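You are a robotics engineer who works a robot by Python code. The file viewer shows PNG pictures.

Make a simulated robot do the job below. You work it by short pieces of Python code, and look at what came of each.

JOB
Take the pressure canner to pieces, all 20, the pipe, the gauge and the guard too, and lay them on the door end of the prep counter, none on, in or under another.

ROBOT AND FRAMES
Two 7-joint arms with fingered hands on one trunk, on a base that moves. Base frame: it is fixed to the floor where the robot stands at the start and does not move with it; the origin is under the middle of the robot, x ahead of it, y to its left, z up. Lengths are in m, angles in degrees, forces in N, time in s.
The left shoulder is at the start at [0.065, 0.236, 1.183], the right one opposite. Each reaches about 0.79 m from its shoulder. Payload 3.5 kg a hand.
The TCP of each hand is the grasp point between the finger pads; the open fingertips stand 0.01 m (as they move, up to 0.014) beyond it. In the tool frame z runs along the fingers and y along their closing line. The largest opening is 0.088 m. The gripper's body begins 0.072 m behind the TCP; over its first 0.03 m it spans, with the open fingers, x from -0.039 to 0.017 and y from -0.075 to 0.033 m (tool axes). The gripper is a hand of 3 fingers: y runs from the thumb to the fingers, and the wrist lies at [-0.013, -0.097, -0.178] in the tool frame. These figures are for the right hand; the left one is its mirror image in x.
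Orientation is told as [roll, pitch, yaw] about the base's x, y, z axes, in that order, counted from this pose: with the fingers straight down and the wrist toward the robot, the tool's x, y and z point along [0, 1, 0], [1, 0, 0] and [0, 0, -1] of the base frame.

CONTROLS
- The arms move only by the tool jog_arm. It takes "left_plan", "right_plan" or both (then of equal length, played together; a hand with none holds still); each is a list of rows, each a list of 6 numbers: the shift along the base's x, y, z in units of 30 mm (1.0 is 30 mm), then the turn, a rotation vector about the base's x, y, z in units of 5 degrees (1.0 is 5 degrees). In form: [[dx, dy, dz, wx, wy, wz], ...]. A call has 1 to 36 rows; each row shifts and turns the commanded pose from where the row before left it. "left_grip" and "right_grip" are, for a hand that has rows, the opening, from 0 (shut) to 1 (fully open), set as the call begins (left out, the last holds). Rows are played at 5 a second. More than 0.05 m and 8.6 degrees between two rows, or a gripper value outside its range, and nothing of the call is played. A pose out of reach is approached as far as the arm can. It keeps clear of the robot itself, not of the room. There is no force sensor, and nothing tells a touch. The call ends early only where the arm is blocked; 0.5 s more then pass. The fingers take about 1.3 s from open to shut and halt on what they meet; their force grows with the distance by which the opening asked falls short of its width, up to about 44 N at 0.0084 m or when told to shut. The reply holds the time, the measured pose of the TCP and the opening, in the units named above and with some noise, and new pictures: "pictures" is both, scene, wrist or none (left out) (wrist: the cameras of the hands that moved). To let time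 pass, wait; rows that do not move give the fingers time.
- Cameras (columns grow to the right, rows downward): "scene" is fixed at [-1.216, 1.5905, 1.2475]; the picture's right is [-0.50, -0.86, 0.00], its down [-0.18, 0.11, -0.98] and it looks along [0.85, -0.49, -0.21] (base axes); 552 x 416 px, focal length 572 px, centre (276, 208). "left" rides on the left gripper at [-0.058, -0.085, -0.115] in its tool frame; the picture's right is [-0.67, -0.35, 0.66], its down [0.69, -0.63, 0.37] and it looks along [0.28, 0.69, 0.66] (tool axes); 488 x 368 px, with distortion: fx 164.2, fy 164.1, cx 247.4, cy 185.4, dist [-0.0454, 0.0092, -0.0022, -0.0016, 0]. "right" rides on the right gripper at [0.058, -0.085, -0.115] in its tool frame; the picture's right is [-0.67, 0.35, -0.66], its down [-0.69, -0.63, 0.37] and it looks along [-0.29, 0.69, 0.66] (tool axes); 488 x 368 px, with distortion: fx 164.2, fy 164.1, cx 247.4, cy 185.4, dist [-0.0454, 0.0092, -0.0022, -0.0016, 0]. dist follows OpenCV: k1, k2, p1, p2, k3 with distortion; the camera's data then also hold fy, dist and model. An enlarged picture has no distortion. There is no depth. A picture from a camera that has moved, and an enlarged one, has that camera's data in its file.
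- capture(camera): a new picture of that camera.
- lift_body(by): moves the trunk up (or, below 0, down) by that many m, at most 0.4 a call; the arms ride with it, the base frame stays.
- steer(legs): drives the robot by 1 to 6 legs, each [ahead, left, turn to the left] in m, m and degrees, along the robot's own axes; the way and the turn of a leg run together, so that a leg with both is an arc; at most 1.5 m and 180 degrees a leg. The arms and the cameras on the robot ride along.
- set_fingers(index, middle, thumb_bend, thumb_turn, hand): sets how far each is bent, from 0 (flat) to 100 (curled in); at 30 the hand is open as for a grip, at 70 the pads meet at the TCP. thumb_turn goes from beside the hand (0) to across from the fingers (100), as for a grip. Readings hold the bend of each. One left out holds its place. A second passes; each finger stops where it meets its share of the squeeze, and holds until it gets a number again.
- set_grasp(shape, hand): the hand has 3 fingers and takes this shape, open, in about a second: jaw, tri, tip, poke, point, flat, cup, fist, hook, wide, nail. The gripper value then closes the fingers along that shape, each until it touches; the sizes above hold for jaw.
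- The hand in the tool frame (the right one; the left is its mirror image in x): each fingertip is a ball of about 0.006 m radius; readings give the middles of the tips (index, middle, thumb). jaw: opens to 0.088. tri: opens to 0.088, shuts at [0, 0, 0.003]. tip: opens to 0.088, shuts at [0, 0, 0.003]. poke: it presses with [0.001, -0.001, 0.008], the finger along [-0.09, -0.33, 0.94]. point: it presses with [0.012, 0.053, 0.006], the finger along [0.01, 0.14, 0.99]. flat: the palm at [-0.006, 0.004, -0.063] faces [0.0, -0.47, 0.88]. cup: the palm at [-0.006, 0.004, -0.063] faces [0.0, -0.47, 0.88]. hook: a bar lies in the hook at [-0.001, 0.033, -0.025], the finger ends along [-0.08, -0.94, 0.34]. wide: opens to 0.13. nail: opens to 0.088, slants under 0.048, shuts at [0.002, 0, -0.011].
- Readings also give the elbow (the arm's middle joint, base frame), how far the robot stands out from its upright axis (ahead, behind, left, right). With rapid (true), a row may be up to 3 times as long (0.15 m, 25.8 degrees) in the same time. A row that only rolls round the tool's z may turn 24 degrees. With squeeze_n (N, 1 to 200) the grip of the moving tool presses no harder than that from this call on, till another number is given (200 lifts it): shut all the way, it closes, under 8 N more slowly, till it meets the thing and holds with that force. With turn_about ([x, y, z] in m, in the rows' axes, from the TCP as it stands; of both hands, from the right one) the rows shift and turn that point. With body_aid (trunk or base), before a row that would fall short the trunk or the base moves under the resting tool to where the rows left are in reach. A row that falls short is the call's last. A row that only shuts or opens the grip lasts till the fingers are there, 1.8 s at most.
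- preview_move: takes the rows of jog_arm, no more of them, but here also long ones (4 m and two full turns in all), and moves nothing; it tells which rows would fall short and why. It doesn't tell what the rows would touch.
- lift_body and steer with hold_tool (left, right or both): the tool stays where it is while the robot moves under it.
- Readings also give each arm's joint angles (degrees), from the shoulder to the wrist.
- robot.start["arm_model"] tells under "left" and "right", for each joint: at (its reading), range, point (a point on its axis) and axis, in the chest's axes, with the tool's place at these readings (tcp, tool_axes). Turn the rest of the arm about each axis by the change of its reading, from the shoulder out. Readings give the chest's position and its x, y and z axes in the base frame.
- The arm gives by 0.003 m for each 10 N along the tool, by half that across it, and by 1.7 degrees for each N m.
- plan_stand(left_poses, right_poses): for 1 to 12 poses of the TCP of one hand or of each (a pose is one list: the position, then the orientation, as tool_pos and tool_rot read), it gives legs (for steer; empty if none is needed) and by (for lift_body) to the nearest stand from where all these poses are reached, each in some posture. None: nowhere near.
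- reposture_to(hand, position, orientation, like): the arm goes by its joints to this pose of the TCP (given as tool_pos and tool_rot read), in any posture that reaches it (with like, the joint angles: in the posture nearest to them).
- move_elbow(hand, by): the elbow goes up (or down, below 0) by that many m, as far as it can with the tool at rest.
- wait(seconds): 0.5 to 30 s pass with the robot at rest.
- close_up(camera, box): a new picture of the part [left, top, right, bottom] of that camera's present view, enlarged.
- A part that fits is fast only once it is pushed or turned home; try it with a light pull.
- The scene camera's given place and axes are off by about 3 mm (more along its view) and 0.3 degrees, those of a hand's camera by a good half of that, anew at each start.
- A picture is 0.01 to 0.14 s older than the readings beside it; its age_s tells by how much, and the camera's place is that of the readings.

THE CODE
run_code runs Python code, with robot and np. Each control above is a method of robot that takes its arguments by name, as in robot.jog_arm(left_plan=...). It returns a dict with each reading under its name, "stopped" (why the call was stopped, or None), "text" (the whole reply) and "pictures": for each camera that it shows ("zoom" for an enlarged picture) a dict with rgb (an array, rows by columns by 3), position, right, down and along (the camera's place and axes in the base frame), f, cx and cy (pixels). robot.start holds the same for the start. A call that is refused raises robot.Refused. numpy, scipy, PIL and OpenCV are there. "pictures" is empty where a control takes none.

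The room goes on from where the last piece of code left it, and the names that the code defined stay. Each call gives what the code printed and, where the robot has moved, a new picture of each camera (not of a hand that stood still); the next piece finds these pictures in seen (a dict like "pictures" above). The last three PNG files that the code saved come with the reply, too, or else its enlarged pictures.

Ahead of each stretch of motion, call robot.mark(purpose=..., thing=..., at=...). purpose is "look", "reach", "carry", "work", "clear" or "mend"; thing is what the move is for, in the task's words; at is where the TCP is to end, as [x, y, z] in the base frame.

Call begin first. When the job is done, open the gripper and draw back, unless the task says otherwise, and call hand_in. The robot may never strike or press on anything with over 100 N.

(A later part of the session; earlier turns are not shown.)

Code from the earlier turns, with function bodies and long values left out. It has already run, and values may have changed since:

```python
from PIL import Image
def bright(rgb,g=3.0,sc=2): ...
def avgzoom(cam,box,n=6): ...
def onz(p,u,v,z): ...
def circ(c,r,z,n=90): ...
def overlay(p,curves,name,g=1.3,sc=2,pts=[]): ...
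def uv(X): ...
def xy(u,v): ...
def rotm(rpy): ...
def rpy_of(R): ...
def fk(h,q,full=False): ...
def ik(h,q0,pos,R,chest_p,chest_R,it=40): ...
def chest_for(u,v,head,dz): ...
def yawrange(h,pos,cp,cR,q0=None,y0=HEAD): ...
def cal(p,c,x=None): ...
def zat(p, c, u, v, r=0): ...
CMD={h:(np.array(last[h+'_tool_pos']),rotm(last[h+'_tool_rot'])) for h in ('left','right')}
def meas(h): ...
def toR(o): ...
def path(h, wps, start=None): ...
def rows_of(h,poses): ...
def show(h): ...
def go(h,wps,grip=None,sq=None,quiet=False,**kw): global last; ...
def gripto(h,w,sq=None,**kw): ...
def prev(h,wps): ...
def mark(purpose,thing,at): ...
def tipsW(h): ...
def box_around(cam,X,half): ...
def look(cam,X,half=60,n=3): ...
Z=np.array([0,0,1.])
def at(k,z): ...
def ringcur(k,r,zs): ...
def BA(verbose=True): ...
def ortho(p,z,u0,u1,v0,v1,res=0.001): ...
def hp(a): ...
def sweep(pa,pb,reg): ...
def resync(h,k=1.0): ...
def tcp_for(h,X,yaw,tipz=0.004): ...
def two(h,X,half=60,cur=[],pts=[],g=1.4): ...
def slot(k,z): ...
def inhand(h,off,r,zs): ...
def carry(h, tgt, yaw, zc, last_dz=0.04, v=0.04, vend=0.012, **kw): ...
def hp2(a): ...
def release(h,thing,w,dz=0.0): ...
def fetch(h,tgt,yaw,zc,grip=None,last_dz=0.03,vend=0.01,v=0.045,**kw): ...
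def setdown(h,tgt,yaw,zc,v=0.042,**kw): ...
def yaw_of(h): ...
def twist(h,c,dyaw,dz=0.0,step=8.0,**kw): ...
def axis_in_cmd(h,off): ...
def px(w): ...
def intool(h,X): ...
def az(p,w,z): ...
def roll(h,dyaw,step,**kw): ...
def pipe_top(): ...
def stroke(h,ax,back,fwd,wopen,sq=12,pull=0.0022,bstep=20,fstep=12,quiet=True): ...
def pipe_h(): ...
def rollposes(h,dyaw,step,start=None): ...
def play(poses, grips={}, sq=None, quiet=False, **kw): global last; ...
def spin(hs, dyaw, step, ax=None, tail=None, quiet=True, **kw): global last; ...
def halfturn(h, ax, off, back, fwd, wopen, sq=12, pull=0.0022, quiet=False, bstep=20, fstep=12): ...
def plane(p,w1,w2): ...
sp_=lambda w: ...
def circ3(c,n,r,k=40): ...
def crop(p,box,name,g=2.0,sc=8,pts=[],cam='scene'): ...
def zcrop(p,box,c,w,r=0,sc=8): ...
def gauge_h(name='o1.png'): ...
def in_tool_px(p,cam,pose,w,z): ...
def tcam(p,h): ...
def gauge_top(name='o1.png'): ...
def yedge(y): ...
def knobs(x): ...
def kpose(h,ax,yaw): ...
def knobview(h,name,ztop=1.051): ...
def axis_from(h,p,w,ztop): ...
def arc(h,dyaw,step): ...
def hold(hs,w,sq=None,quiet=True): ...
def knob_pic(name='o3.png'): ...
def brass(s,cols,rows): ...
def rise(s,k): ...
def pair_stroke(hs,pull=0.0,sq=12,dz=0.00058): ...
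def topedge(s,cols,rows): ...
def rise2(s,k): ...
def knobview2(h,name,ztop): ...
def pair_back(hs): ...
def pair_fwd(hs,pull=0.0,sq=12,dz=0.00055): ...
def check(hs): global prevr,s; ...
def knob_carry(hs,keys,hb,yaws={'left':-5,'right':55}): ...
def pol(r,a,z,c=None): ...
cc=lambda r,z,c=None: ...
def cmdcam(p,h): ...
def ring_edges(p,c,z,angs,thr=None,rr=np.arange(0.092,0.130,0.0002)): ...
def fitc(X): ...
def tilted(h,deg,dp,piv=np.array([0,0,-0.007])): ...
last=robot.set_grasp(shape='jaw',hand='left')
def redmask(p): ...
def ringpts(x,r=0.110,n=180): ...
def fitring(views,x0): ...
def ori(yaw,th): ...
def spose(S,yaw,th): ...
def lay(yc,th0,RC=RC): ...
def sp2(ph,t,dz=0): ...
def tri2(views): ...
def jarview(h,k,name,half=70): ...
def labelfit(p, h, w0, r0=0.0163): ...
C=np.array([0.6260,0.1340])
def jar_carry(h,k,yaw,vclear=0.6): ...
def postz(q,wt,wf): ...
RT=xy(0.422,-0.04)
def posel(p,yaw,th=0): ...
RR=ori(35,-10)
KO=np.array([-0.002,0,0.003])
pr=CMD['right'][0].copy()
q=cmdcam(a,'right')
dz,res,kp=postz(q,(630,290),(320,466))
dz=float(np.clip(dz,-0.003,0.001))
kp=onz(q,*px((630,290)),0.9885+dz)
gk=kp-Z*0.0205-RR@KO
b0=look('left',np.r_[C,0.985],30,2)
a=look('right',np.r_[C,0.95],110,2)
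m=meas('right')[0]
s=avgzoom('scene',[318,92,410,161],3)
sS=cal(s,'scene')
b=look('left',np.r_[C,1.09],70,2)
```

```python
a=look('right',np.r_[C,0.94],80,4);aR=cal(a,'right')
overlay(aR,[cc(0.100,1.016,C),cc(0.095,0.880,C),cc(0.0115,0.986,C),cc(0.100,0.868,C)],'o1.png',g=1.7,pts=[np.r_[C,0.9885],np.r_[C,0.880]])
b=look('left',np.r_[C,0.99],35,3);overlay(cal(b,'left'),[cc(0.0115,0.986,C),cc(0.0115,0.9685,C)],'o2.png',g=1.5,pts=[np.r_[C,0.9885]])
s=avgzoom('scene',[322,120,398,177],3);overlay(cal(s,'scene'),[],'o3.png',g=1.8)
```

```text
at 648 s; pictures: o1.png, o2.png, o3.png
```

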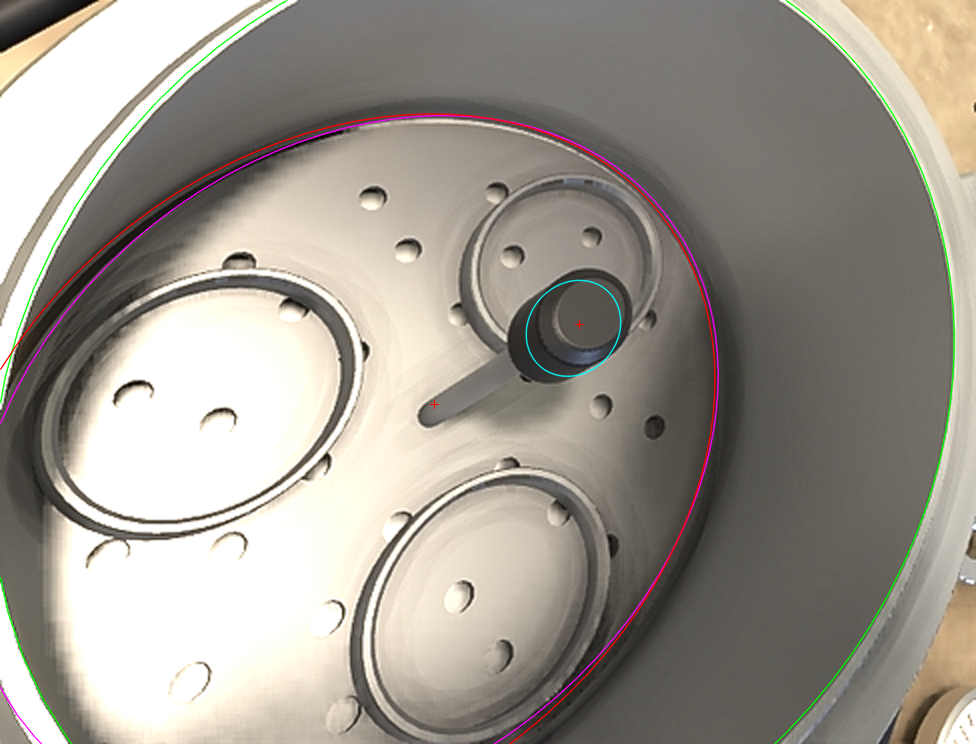

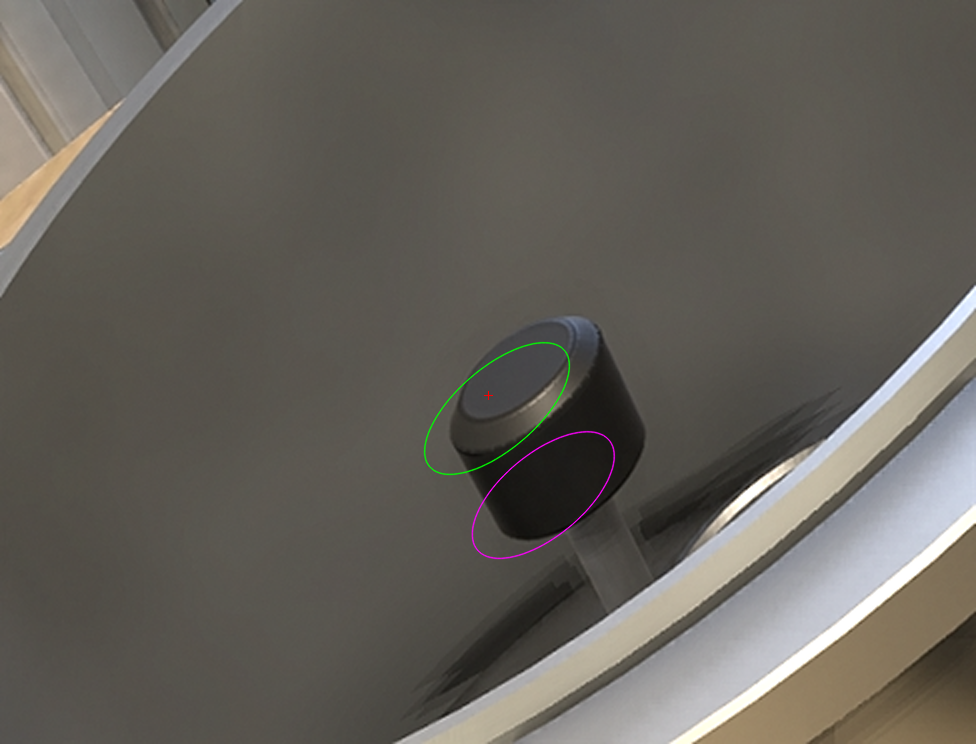

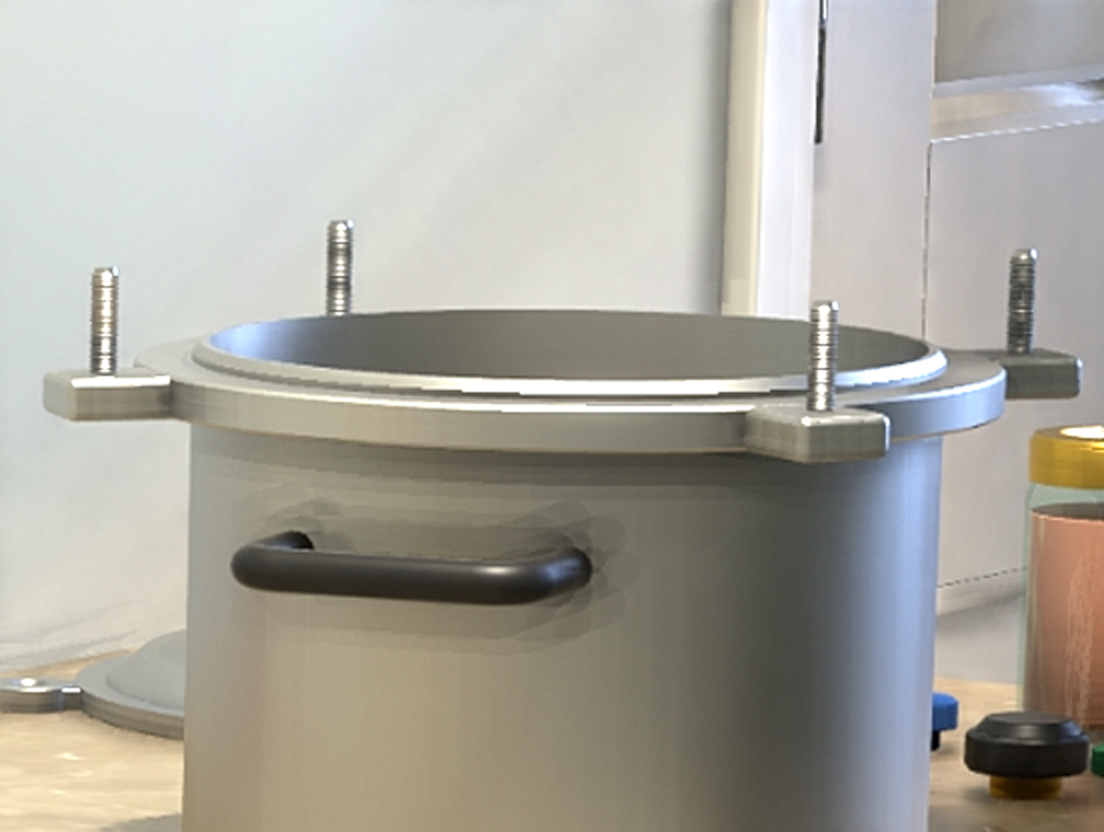

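```python
kt,er=tri2([(aR,(587,315)),(cal(b,'left'),(518,370))]);print(kt,er)
RR=ori(42,-10)
gk=np.r_[kt[:2],0.954]-RR@KO
mark('mend','rack',gk)
go('right',[(gk+Z*0.06,RR,0.03,0.008),(gk+Z*0.045,None,0.015)],grip=0.040,sq=30)
a=look('right',np.r_[C,0.945],75,3);overlay(cmdcam(a,'right'),[cc(0.012,0.987,kt),cc(0.012,0.970,kt)],'o1.png',g=1.6,pts=[kt,np.r_[kt[:2],0.880]])
b=look('left',np.r_[C,0.99],35,3);bl=cal(b,'left')
overlay(bl,[cc(0.012,0.987,kt)],'o2.png',g=1.5,pts=[kt]+[meas('right')[0]+meas('right')[1]@np.array(t) for t in last['right_fingertips']])
```

```text
[0.6235 0.1342 0.9916] [0.0035, 0.0035]
t=649.6 right pos [0.6234 0.1358 1.0012] rot [-0.2, -9.7, 41.7] err mm [ 1.6  0.4 -0.8] deg [-0.3  0.1 -0.3] open 0.0384 tips [[0.005, 0.026, 0.0031], [-0.0083, 0.0262, 0.0035], [0.0003, -0.0269, 0.0032]] q [83.5, 41.7, -72.1, 116.8, 66.2, -90.4, 104.0] stop None
at 650 s; pictures: scene, right, o1.png, o2.png
```

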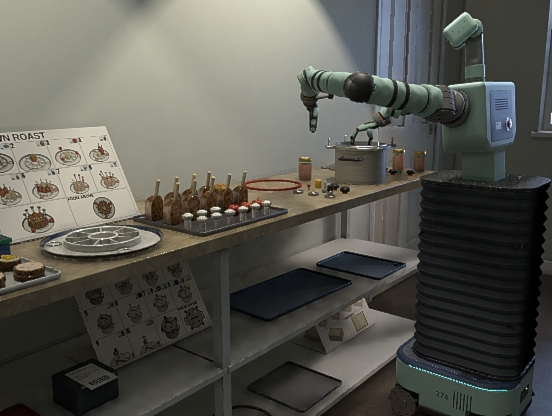

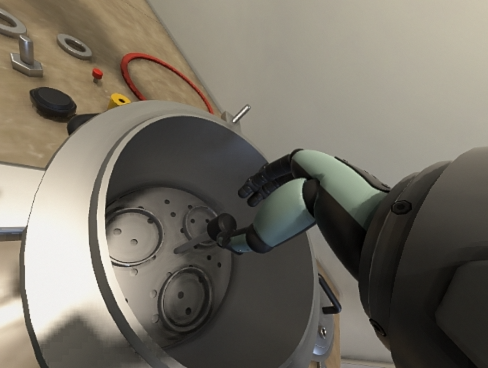

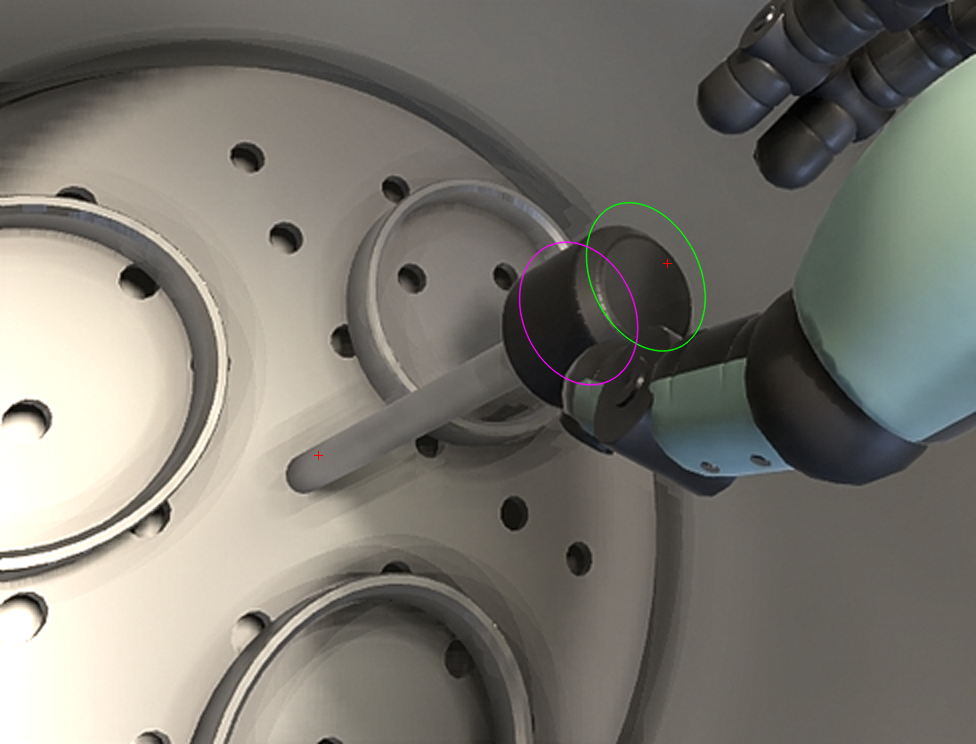

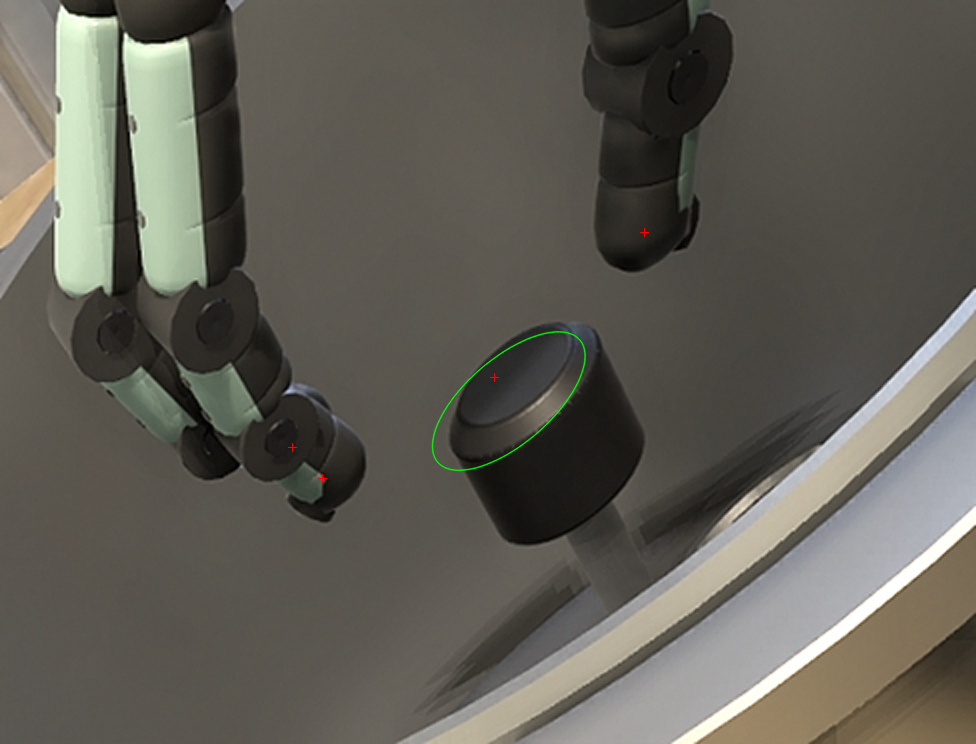

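```python
q=cmdcam(a,'right');dz,res,kp=postz(q,(646,284),(308,472));print(dz,res,kp)
gk=kp-Z*0.0355-RR@KO
go('right',[(gk+Z*0.035,None,0.012,0.005),(gk,None,0.012)])
a=look('right',np.r_[C,0.93],80,3);q=cmdcam(a,'right')
overlay(q,[cc(0.012,kp[2]-0.002,kp),cc(0.012,kp[2]-0.02,kp),np.array([kp,kp-Z*0.1085])],'o1.png',g=1.7)
b=look('left',np.r_[C,0.985],30,3);overlay(cal(b,'left'),[],'o2.png',g=1.6)
```

```text
0.0006248013087404304 [-0.0002  0.0009] [0.6203 0.1323 0.9891]
t=650.9 right pos [0.6212 0.1343 0.9578] rot [-0.2, -9.7, 41.7] err mm [2.6 0.9 1.2] deg [-0.3  0.1 -0.3] open 0.0384 tips [[0.005, 0.026, 0.0031], [-0.0083, 0.0262, 0.0035], [0.0003, -0.0269, 0.0032]] q [78.4, 40.1, -74.6, 116.1, 58.6, -88.5, 104.5] stop None
at 651 s; pictures: scene, right, o1.png, o2.png
```

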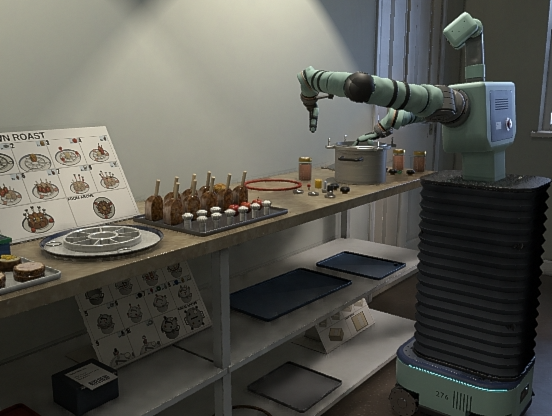

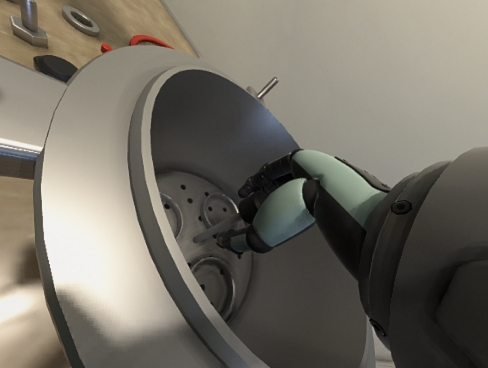

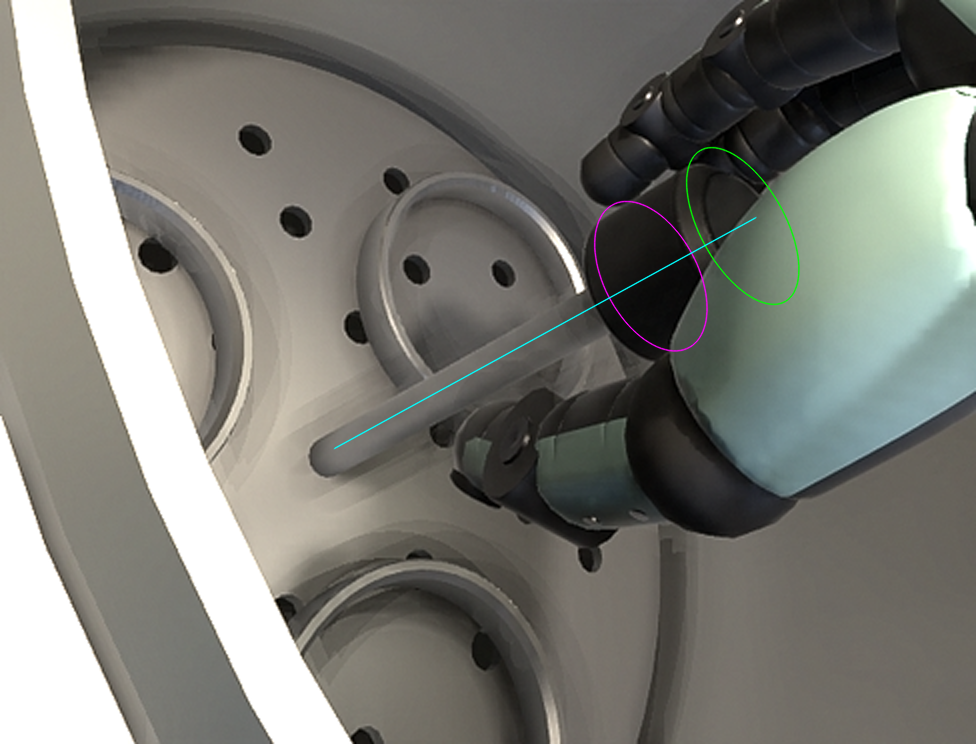

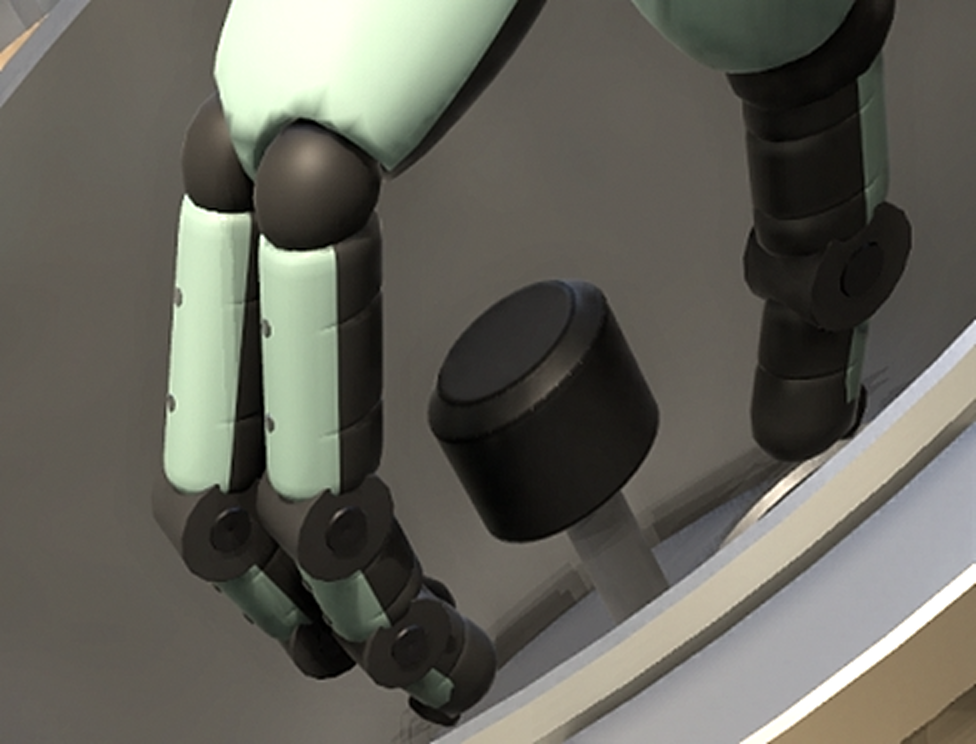

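```python
gk=gk+RR@np.array([-0.002,-0.0005,0])
go('right',[(gk,None,0.004)],quiet=True)
gripto('right',0.002,sq=30)
b0=look('left',np.r_[C,0.985],30,2)
a0=look('right',np.r_[C,0.93],80,2)
mark('carry','rack',np.r_[RT,0.955])
go('right',[(gk+Z*0.025+[0.001,0,0],None,0.006)])
b=look('left',np.r_[C,1.0],30,3);overlay(cal(b,'left'),[],'o2.png',g=1.6)
a=look('right',np.r_[C,0.955],90,3);overlay(cal(a,'right'),[],'o1.png',g=1.7)
Image.fromarray(np.hstack([bright(x['rgb'],1.7,1) for x in (a0,b0)])).save('o3.png')
```

```text
t=653.3 right pos [0.621  0.133  0.9569] rot [-0.2, -9.8, 41.8] err mm [1.5 1.4 0.4] deg [-0.3  0.  -0.2] open 0.0048 tips [[0.0059, 0.0029, 0.0027], [-0.0097, 0.0078, 0.0016], [-0.0004, -0.0013, -0.0002]] q [78.2, 40.4, -74.6, 116.3, 58.3, -88.3, 104.4] stop None
t=654.8 right pos [0.6216 0.1331 0.985 ] rot [-0.2, -9.7, 41.7] err mm [1.1 1.5 3.5] deg [-0.3  0.1 -0.3] open 0.0029 tips [[0.0048, 0.0036, 0.0027], [-0.0089, 0.0076, 0.0018], [-0.001, -0.0014, 0.0]] q [81.0, 41.3, -72.7, 117.3, 63.2, -90.3, 104.4] stop None
at 655 s; pictures: scene, right, o2.png, o1.png, o3.png
```

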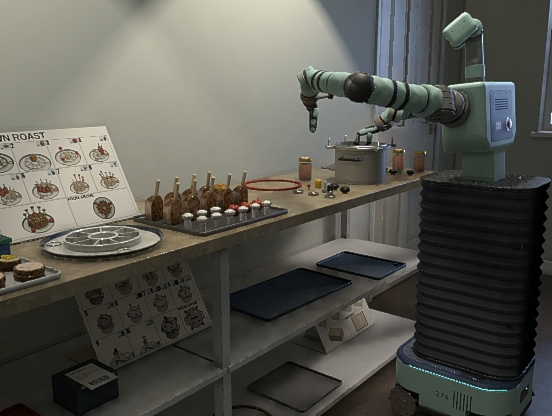

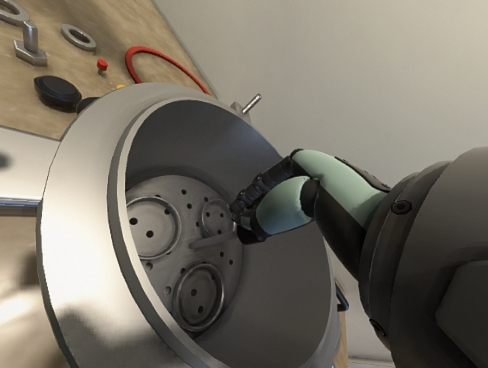

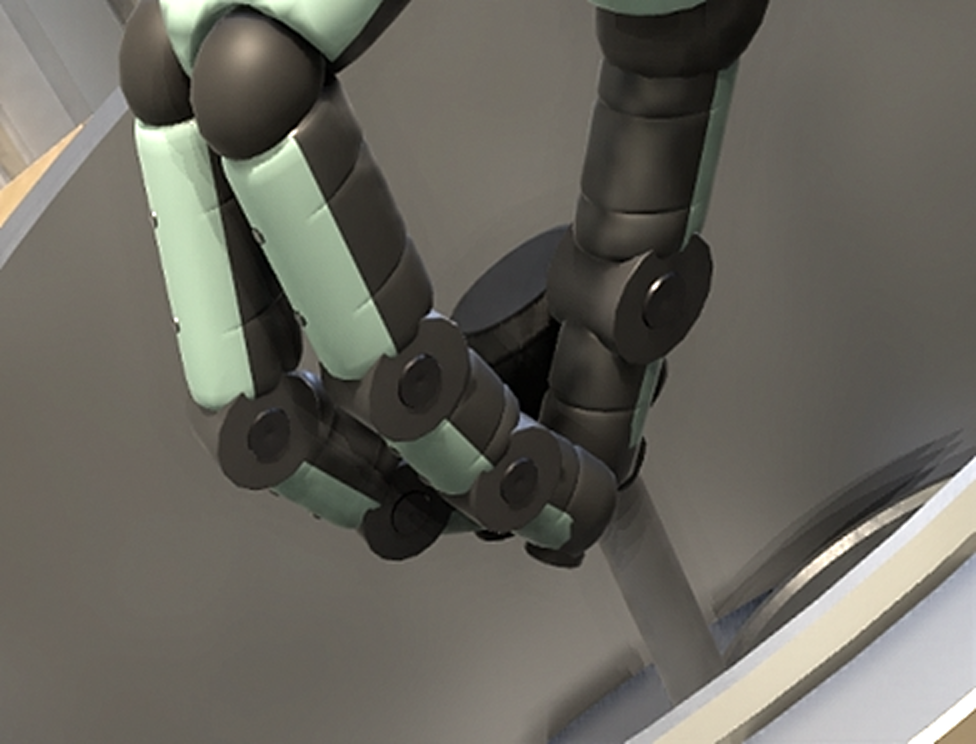

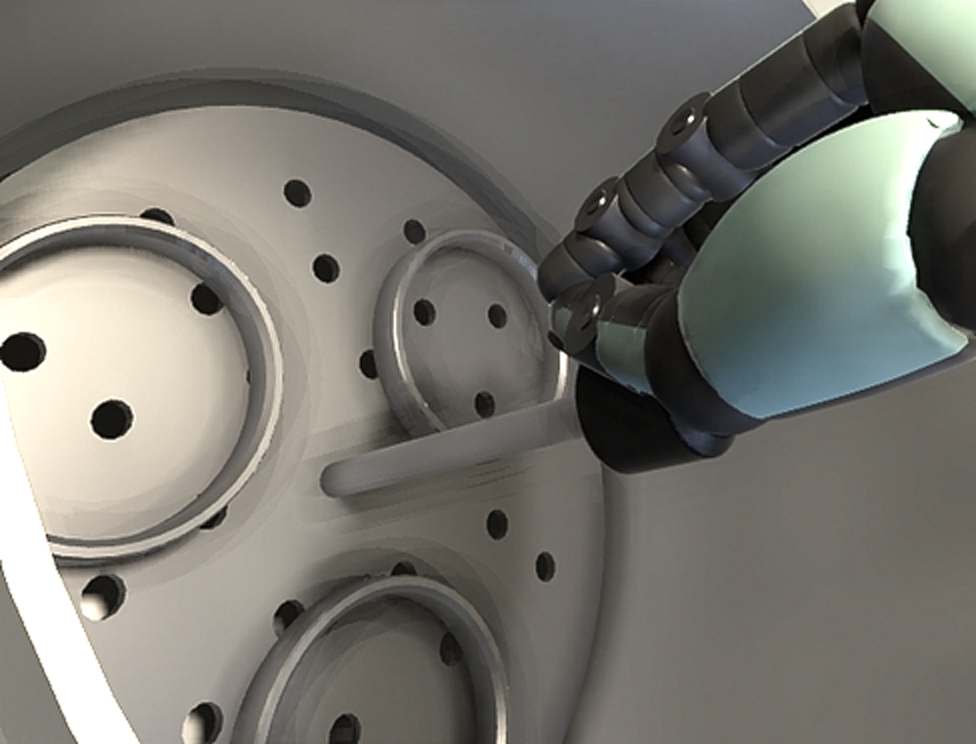

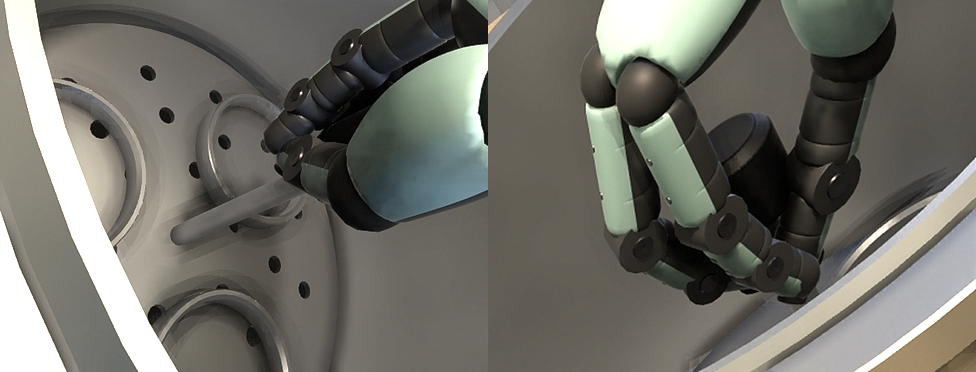

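```python
mark('mend','rack',gk+Z*0.05)
go('right',[(gk+Z*0.004,None,0.006)],quiet=True)
gripto('right',0.044)
a=look('right',np.r_[C,0.93],80,3);q=cmdcam(a,'right')
overlay(q,[cc(0.012,kp[2]-0.002,kp),cc(0.012,kp[2]-0.02,kp),np.array([kp,kp-Z*0.1085])],'o1.png',g=1.7)
b=look('left',np.r_[C,0.985],30,3);overlay(cal(b,'left'),[],'o2.png',g=1.6)
```

```text
t=657.7 right pos [0.6201 0.1337 0.9638] rot [-0.2, -9.7, 41.7] err mm [0.6 2.1 3.3] deg [-0.3  0.1 -0.3] open 0.0445 tips [[0.0049, 0.0278, 0.0026], [-0.0094, 0.0283, 0.0031], [-0.0004, -0.0286, 0.0024]] q [78.5, 40.3, -73.9, 116.5, 59.5, -89.2, 104.5] stop None
at 658 s; pictures: scene, right, o1.png, o2.png
```

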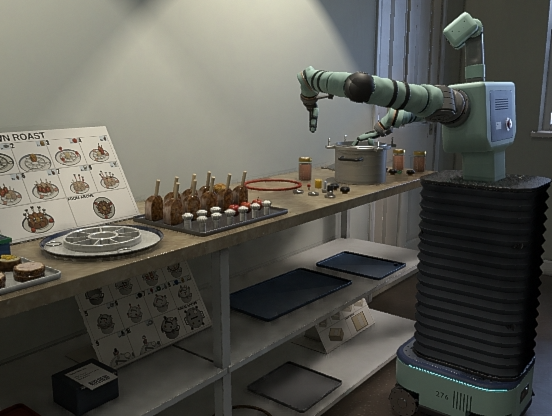

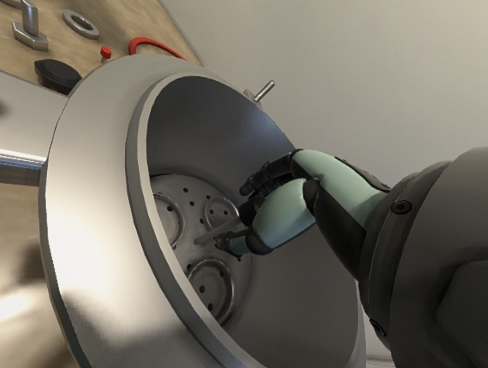

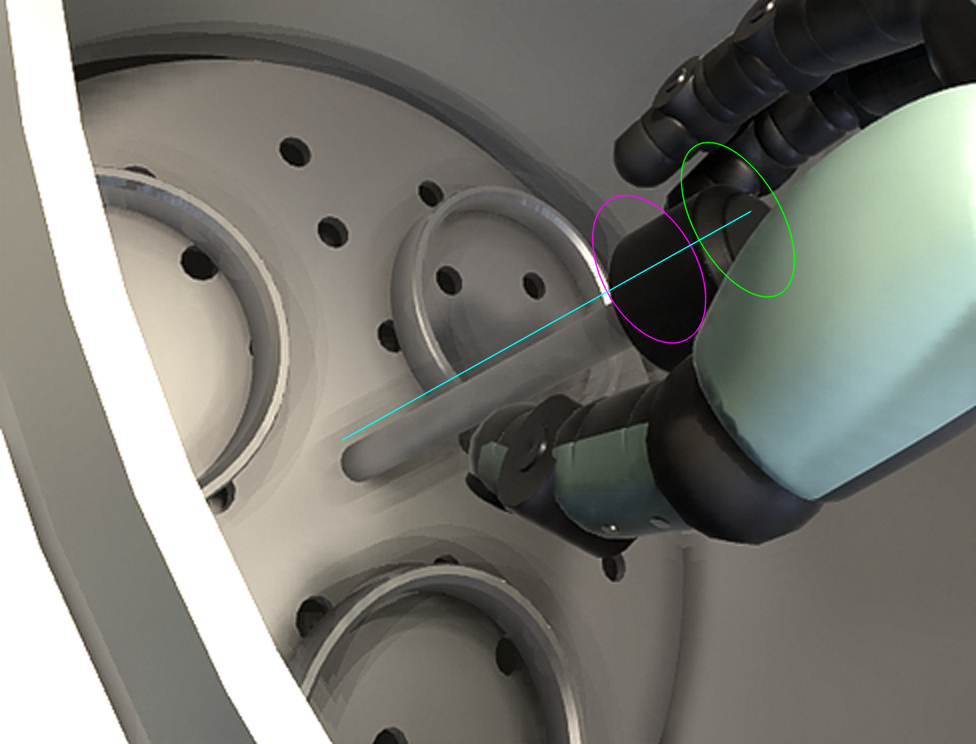

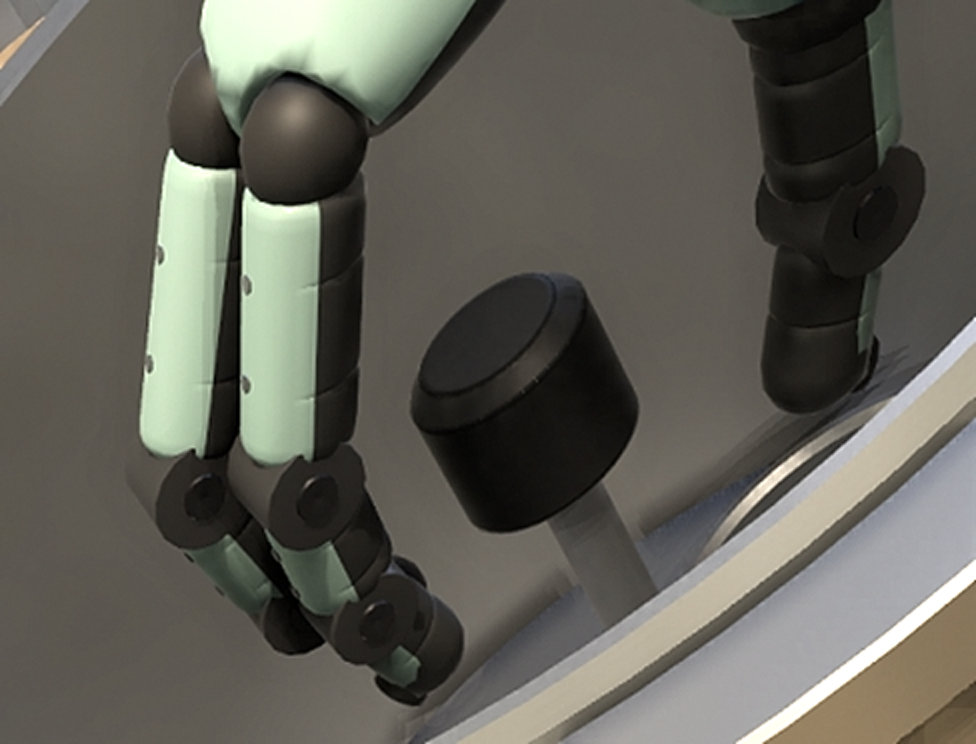

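```python
kn=np.array([0.6262,0.1305,0.9895]);RR=ori(38,0)
pre=np.r_[kn[:2],1.007]-RR@KO
p=CMD['right'][0]
go('right',[(p+Z*0.03,None,0.015,0.01),(pre,RR,0.015,0,5)])
last=robot.steer(legs=[[0.025,0.11,0]],hold_tool='both')
print(last['stopped'],last['robot x, y, heading'] if 'robot x, y, heading' in last else last['text'])
show('right');show('left')
seq=[(np.r_[C,0.98],RR),(np.r_[C,1.165],RR),(np.r_[(C+RT)/2,1.165],RR),(np.r_[RT,1.16],RR),(np.r_[RT,1.06],RR),(np.r_[RT,0.97],RR)]
print(robot.preview_move(right_plan=rows_of('right',seq))['text'])
```

```text
t=659.2 right pos [0.6252 0.1345 1.0117] rot [0.0, 0.1, 37.6] err mm [0.2 2.4 1.7] deg [-0.1  0.1 -0.4] open 0.0445 tips [[0.0049, 0.0278, 0.0026], [-0.0094, 0.0283, 0.0031], [-0.0004, -0.0286, 0.0024]] q [89.0, 40.5, -71.6, 110.5, 82.6, -94.2, 103.5] stop None
None [0.1607, 0.0661, 20.6]
t=662.2 right pos [0.6264 0.1332 1.0125] rot [0.1, -0.1, 37.5] err mm [1.4 1.1 2.5] deg [ 0.1 -0.  -0.5] open 0.0445 tips [[0.0049, 0.0278, 0.0026], [-0.0094, 0.0283, 0.0031], [-0.0004, -0.0286, 0.0024]] q [81.3, 61.8, -68.0, 126.5, 82.0, -88.3, 96.7] stop None
t=662.2 left pos [0.5411 0.4237 1.0884] rot [-0.2, -0.2, -35.0] err mm [ 0.8 -0.9 -1.6] deg [-0.3 -0.  -0. ] open 0.067 tips [[-0.0047, 0.0397, 0.0033], [0.0103, 0.0384, 0.0023], [-0.0004, -0.0398, 0.0018]] q [83.4, 80.1, -63.0, 110.0, 124.5, -66.8, 10.5] stop None
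every row is in reach
right fingertips at the last pose, as now bent (base frame): [[0.892, 0.213, 0.968], [0.901, 0.202, 0.968], [0.85, 0.174, 0.969]]
at 662 s; pictures: scene, right
```

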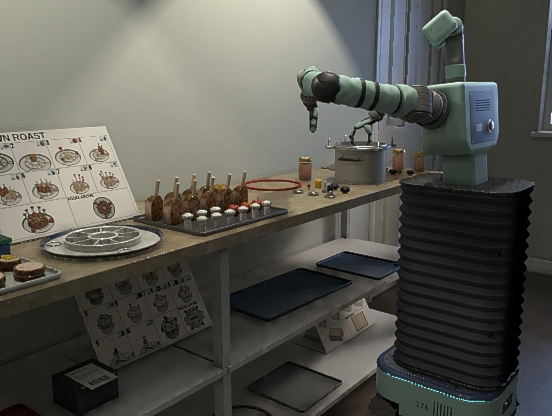

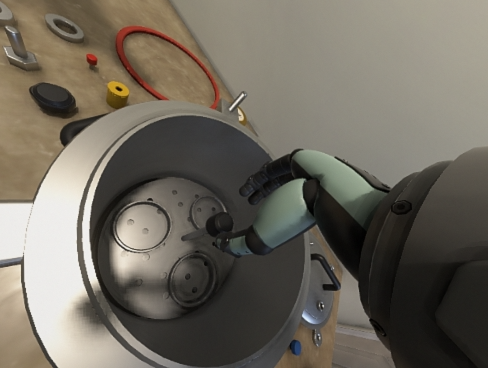

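```python
a=look('right',np.r_[C,0.96],62,5);q=cmdcam(a,'right')
tips=[CMD['right'][0]+CMD['right'][1]@np.array(t) for t in last['right_fingertips']]
def ball(X,q,r=0.006):
    d=X-q['position'];d/=np.linalg.norm(d);u=np.cross(d,Z);u/=np.linalg.norm(u);v=np.cross(d,u)
    return np.array([X+r*(np.cos(t)*u+np.sin(t)*v) for t in np.linspace(0,2*np.pi,40)])
overlay(q,[cc(0.012,0.987,kn),cc(0.012,0.970,kn),np.array([kn,kn-Z*0.1095])]+[ball(t,q) for t in tips],'o1.png',g=1.9)
a2=avgzoom('right',[20,90,340,368],3);q2=cmdcam(a2,'right');overlay(q2,[cc(0.100,1.016,C),cc(0.095,0.880,kn)],'o3.png',g=1.7)
b=look('left',np.r_[C,0.995],30,3);bl=cal(b,'left');m=meas('right')
overlay(bl,[cc(0.012,0.987,kn)]+[ball(m[0]+m[1]@np.array(t),bl) for t in last['right_fingertips']],'o2.png',g=1.7)
```

```text
at 662 s; pictures: o1.png, o3.png, o2.png
```

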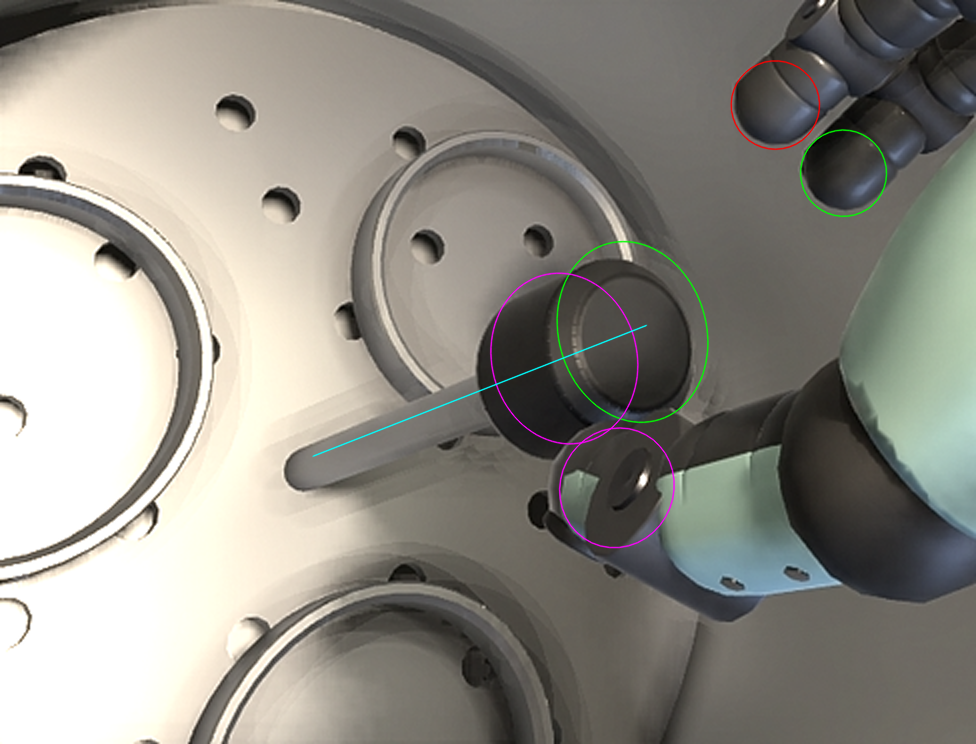

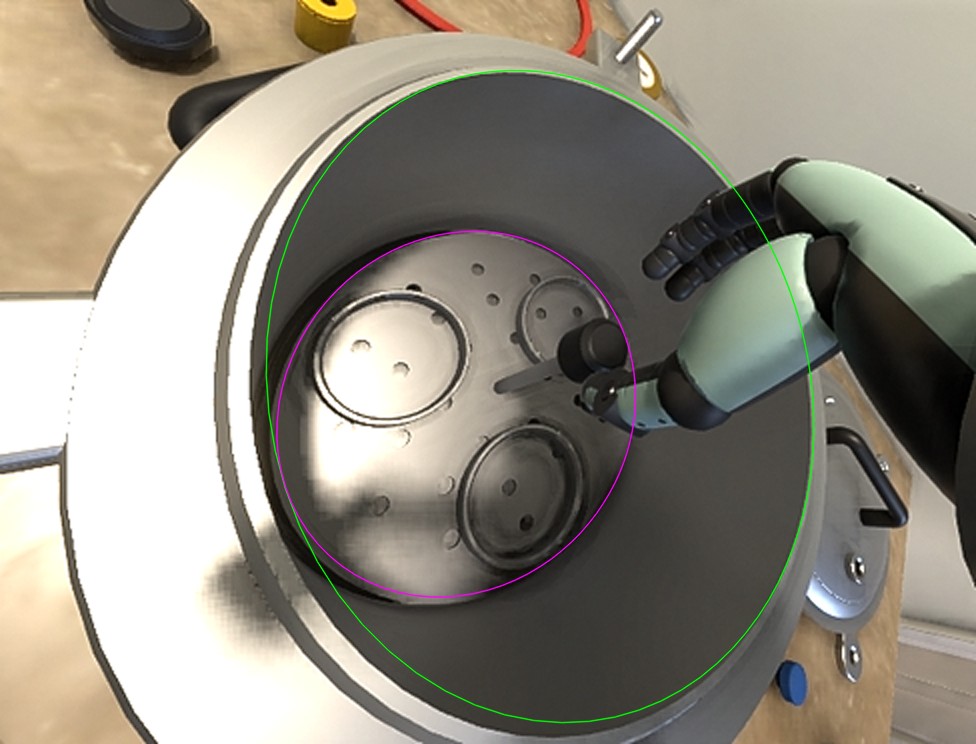

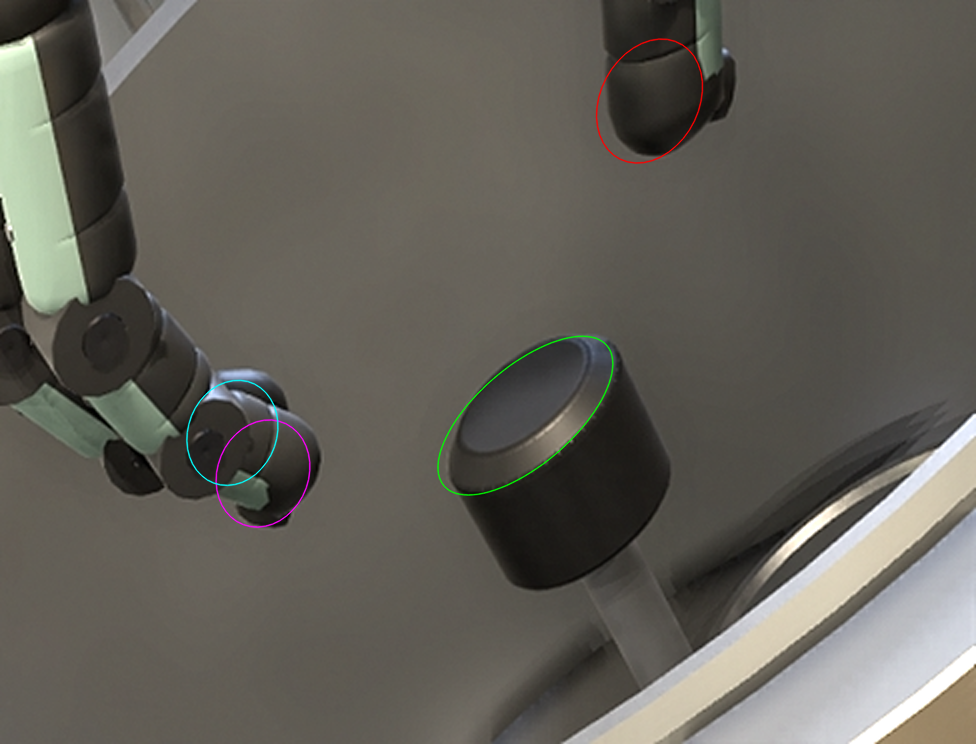

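```python
dz,res,kp=postz(q,(636,340),(307,467));print(dz,res,kp)
E=[(252,392),(259,298),(275,232),(330,140),(420,85),(520,70),(640,110),(813,470),(790,590),(700,690),(570,734),(430,700),(330,610),(275,510)]
Xp=np.array([onz(q2,*px(w),1.016+dz) for w in E]);print(fitc(Xp))
KO=np.array([-0.001,0,0.003])
gk=kp-Z*0.0135-RR@KO
mark('reach','rack',gk)
go('right',[(gk,None,0.010)],grip=0.036)
a=look('right',np.r_[C,0.95],62,5);q=cmdcam(a,'right')
overlay(q,[cc(0.0115,kp[2]-0.0025,kp),cc(0.0115,kp[2]-0.02,kp),np.array([kp,kp-Z*0.1085])],'o1.png',g=1.9)
b=look('left',np.r_[C,0.985],30,3);bl=cal(b,'left');overlay(bl,[],'o2.png',g=1.7)
```

```text
-6.380818849716962e-05 [-0.      0.0002] [0.6247 0.129  0.9884]
(array([0.6253, 0.133 , 0.1012]), np.float64(0.0015181657908250445))
t=664.1 right pos [0.6262 0.1322 0.9809] rot [0.1, -0.1, 37.5] err mm [2.1 2.4 3. ] deg [ 0.1 -0.  -0.5] open 0.0359 tips [[0.0047, 0.0241, 0.0034], [-0.0097, 0.0245, 0.0033], [-0.0007, -0.0237, 0.003]] q [77.2, 60.3, -69.5, 126.1, 75.8, -86.6, 97.0] stop None
at 664 s; pictures: scene, right, o1.png, o2.png
```

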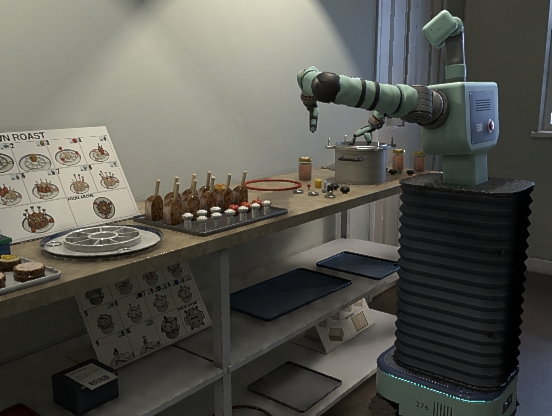

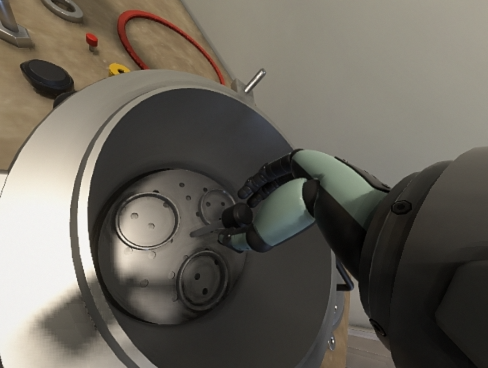

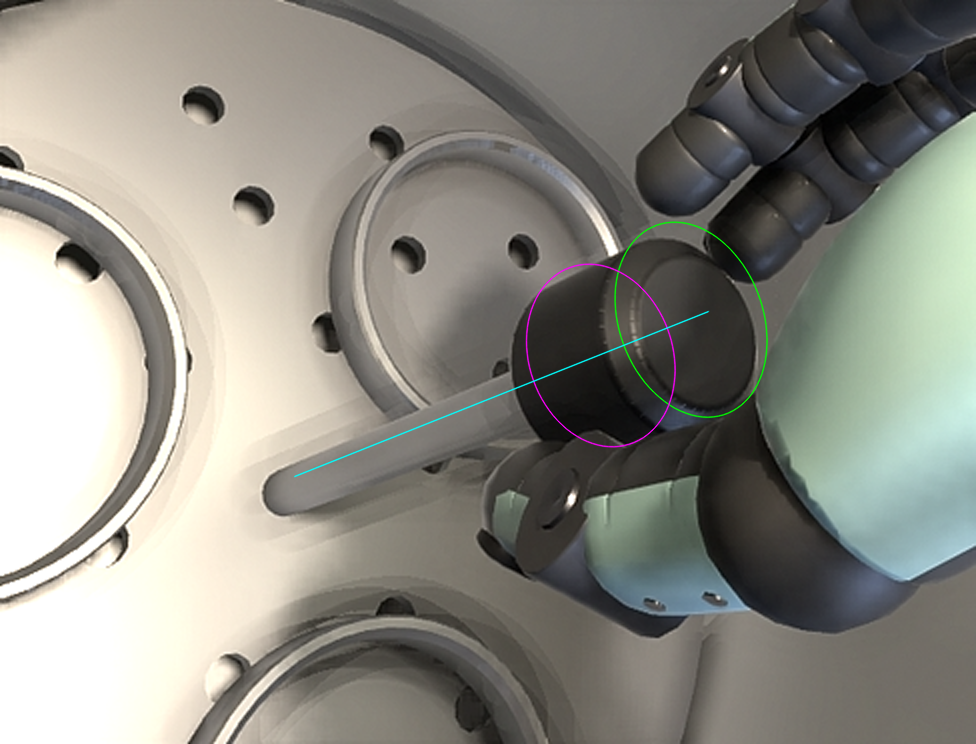

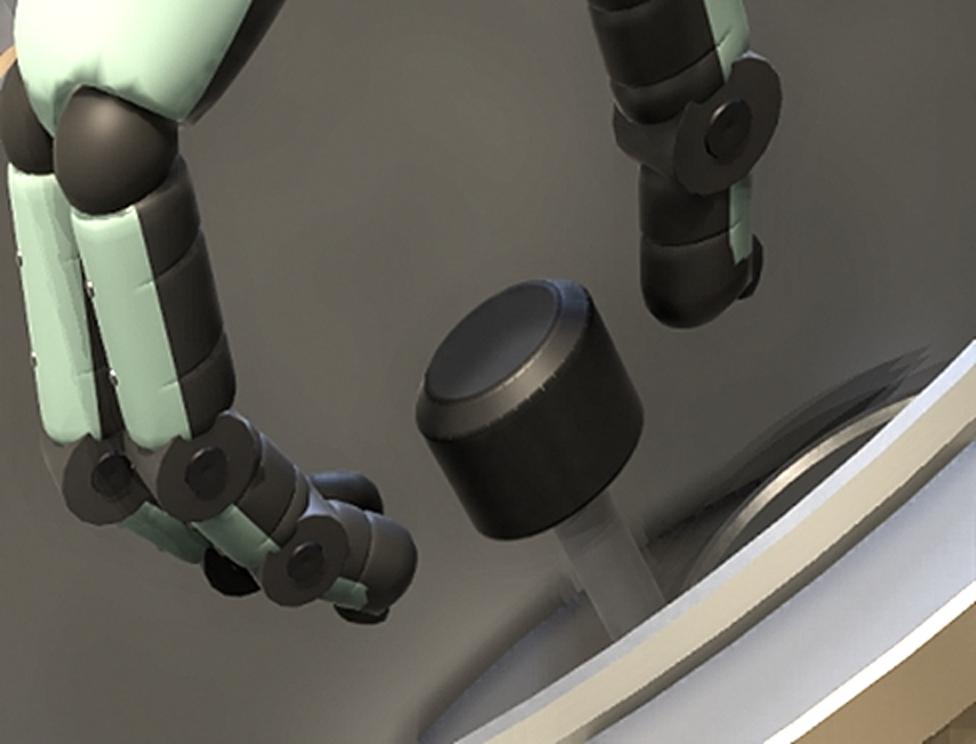

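```python
dz,res,kp2=postz(q,(697,328),(288,489));print(dz,res,kp2,'in tool',RR.T@(kp2-CMD['right'][0]))
kp=kp2;KO=np.array([-0.0007,0,0.003])
gk=kp-Z*0.0135-RR@KO
go('right',[(gk,None,0.005)])
a=look('right',np.r_[C,0.95],62,5);q=cmdcam(a,'right')
overlay(q,[cc(0.0115,kp[2]-0.0025,kp),cc(0.0115,kp[2]-0.02,kp),np.array([kp,kp-Z*0.1085])],'o1.png',g=1.9)
```

```text
-0.0019971494923843613 [-0.      0.0003] [0.6241 0.1277 0.9865] in tool [-0.0017 -0.0014 -0.0086]
t=664.6 right pos [0.6251 0.1312 0.9774] rot [0.1, -0.1, 37.5] err mm [1.4 3.  1.4] deg [ 0.1 -0.  -0.5] open 0.0359 tips [[0.0047, 0.0241, 0.0034], [-0.0097, 0.0245, 0.0033], [-0.0007, -0.0237, 0.003]] q [76.7, 60.4, -69.6, 126.3, 75.3, -86.5, 97.0] stop None
at 665 s; pictures: scene, o1.png
```

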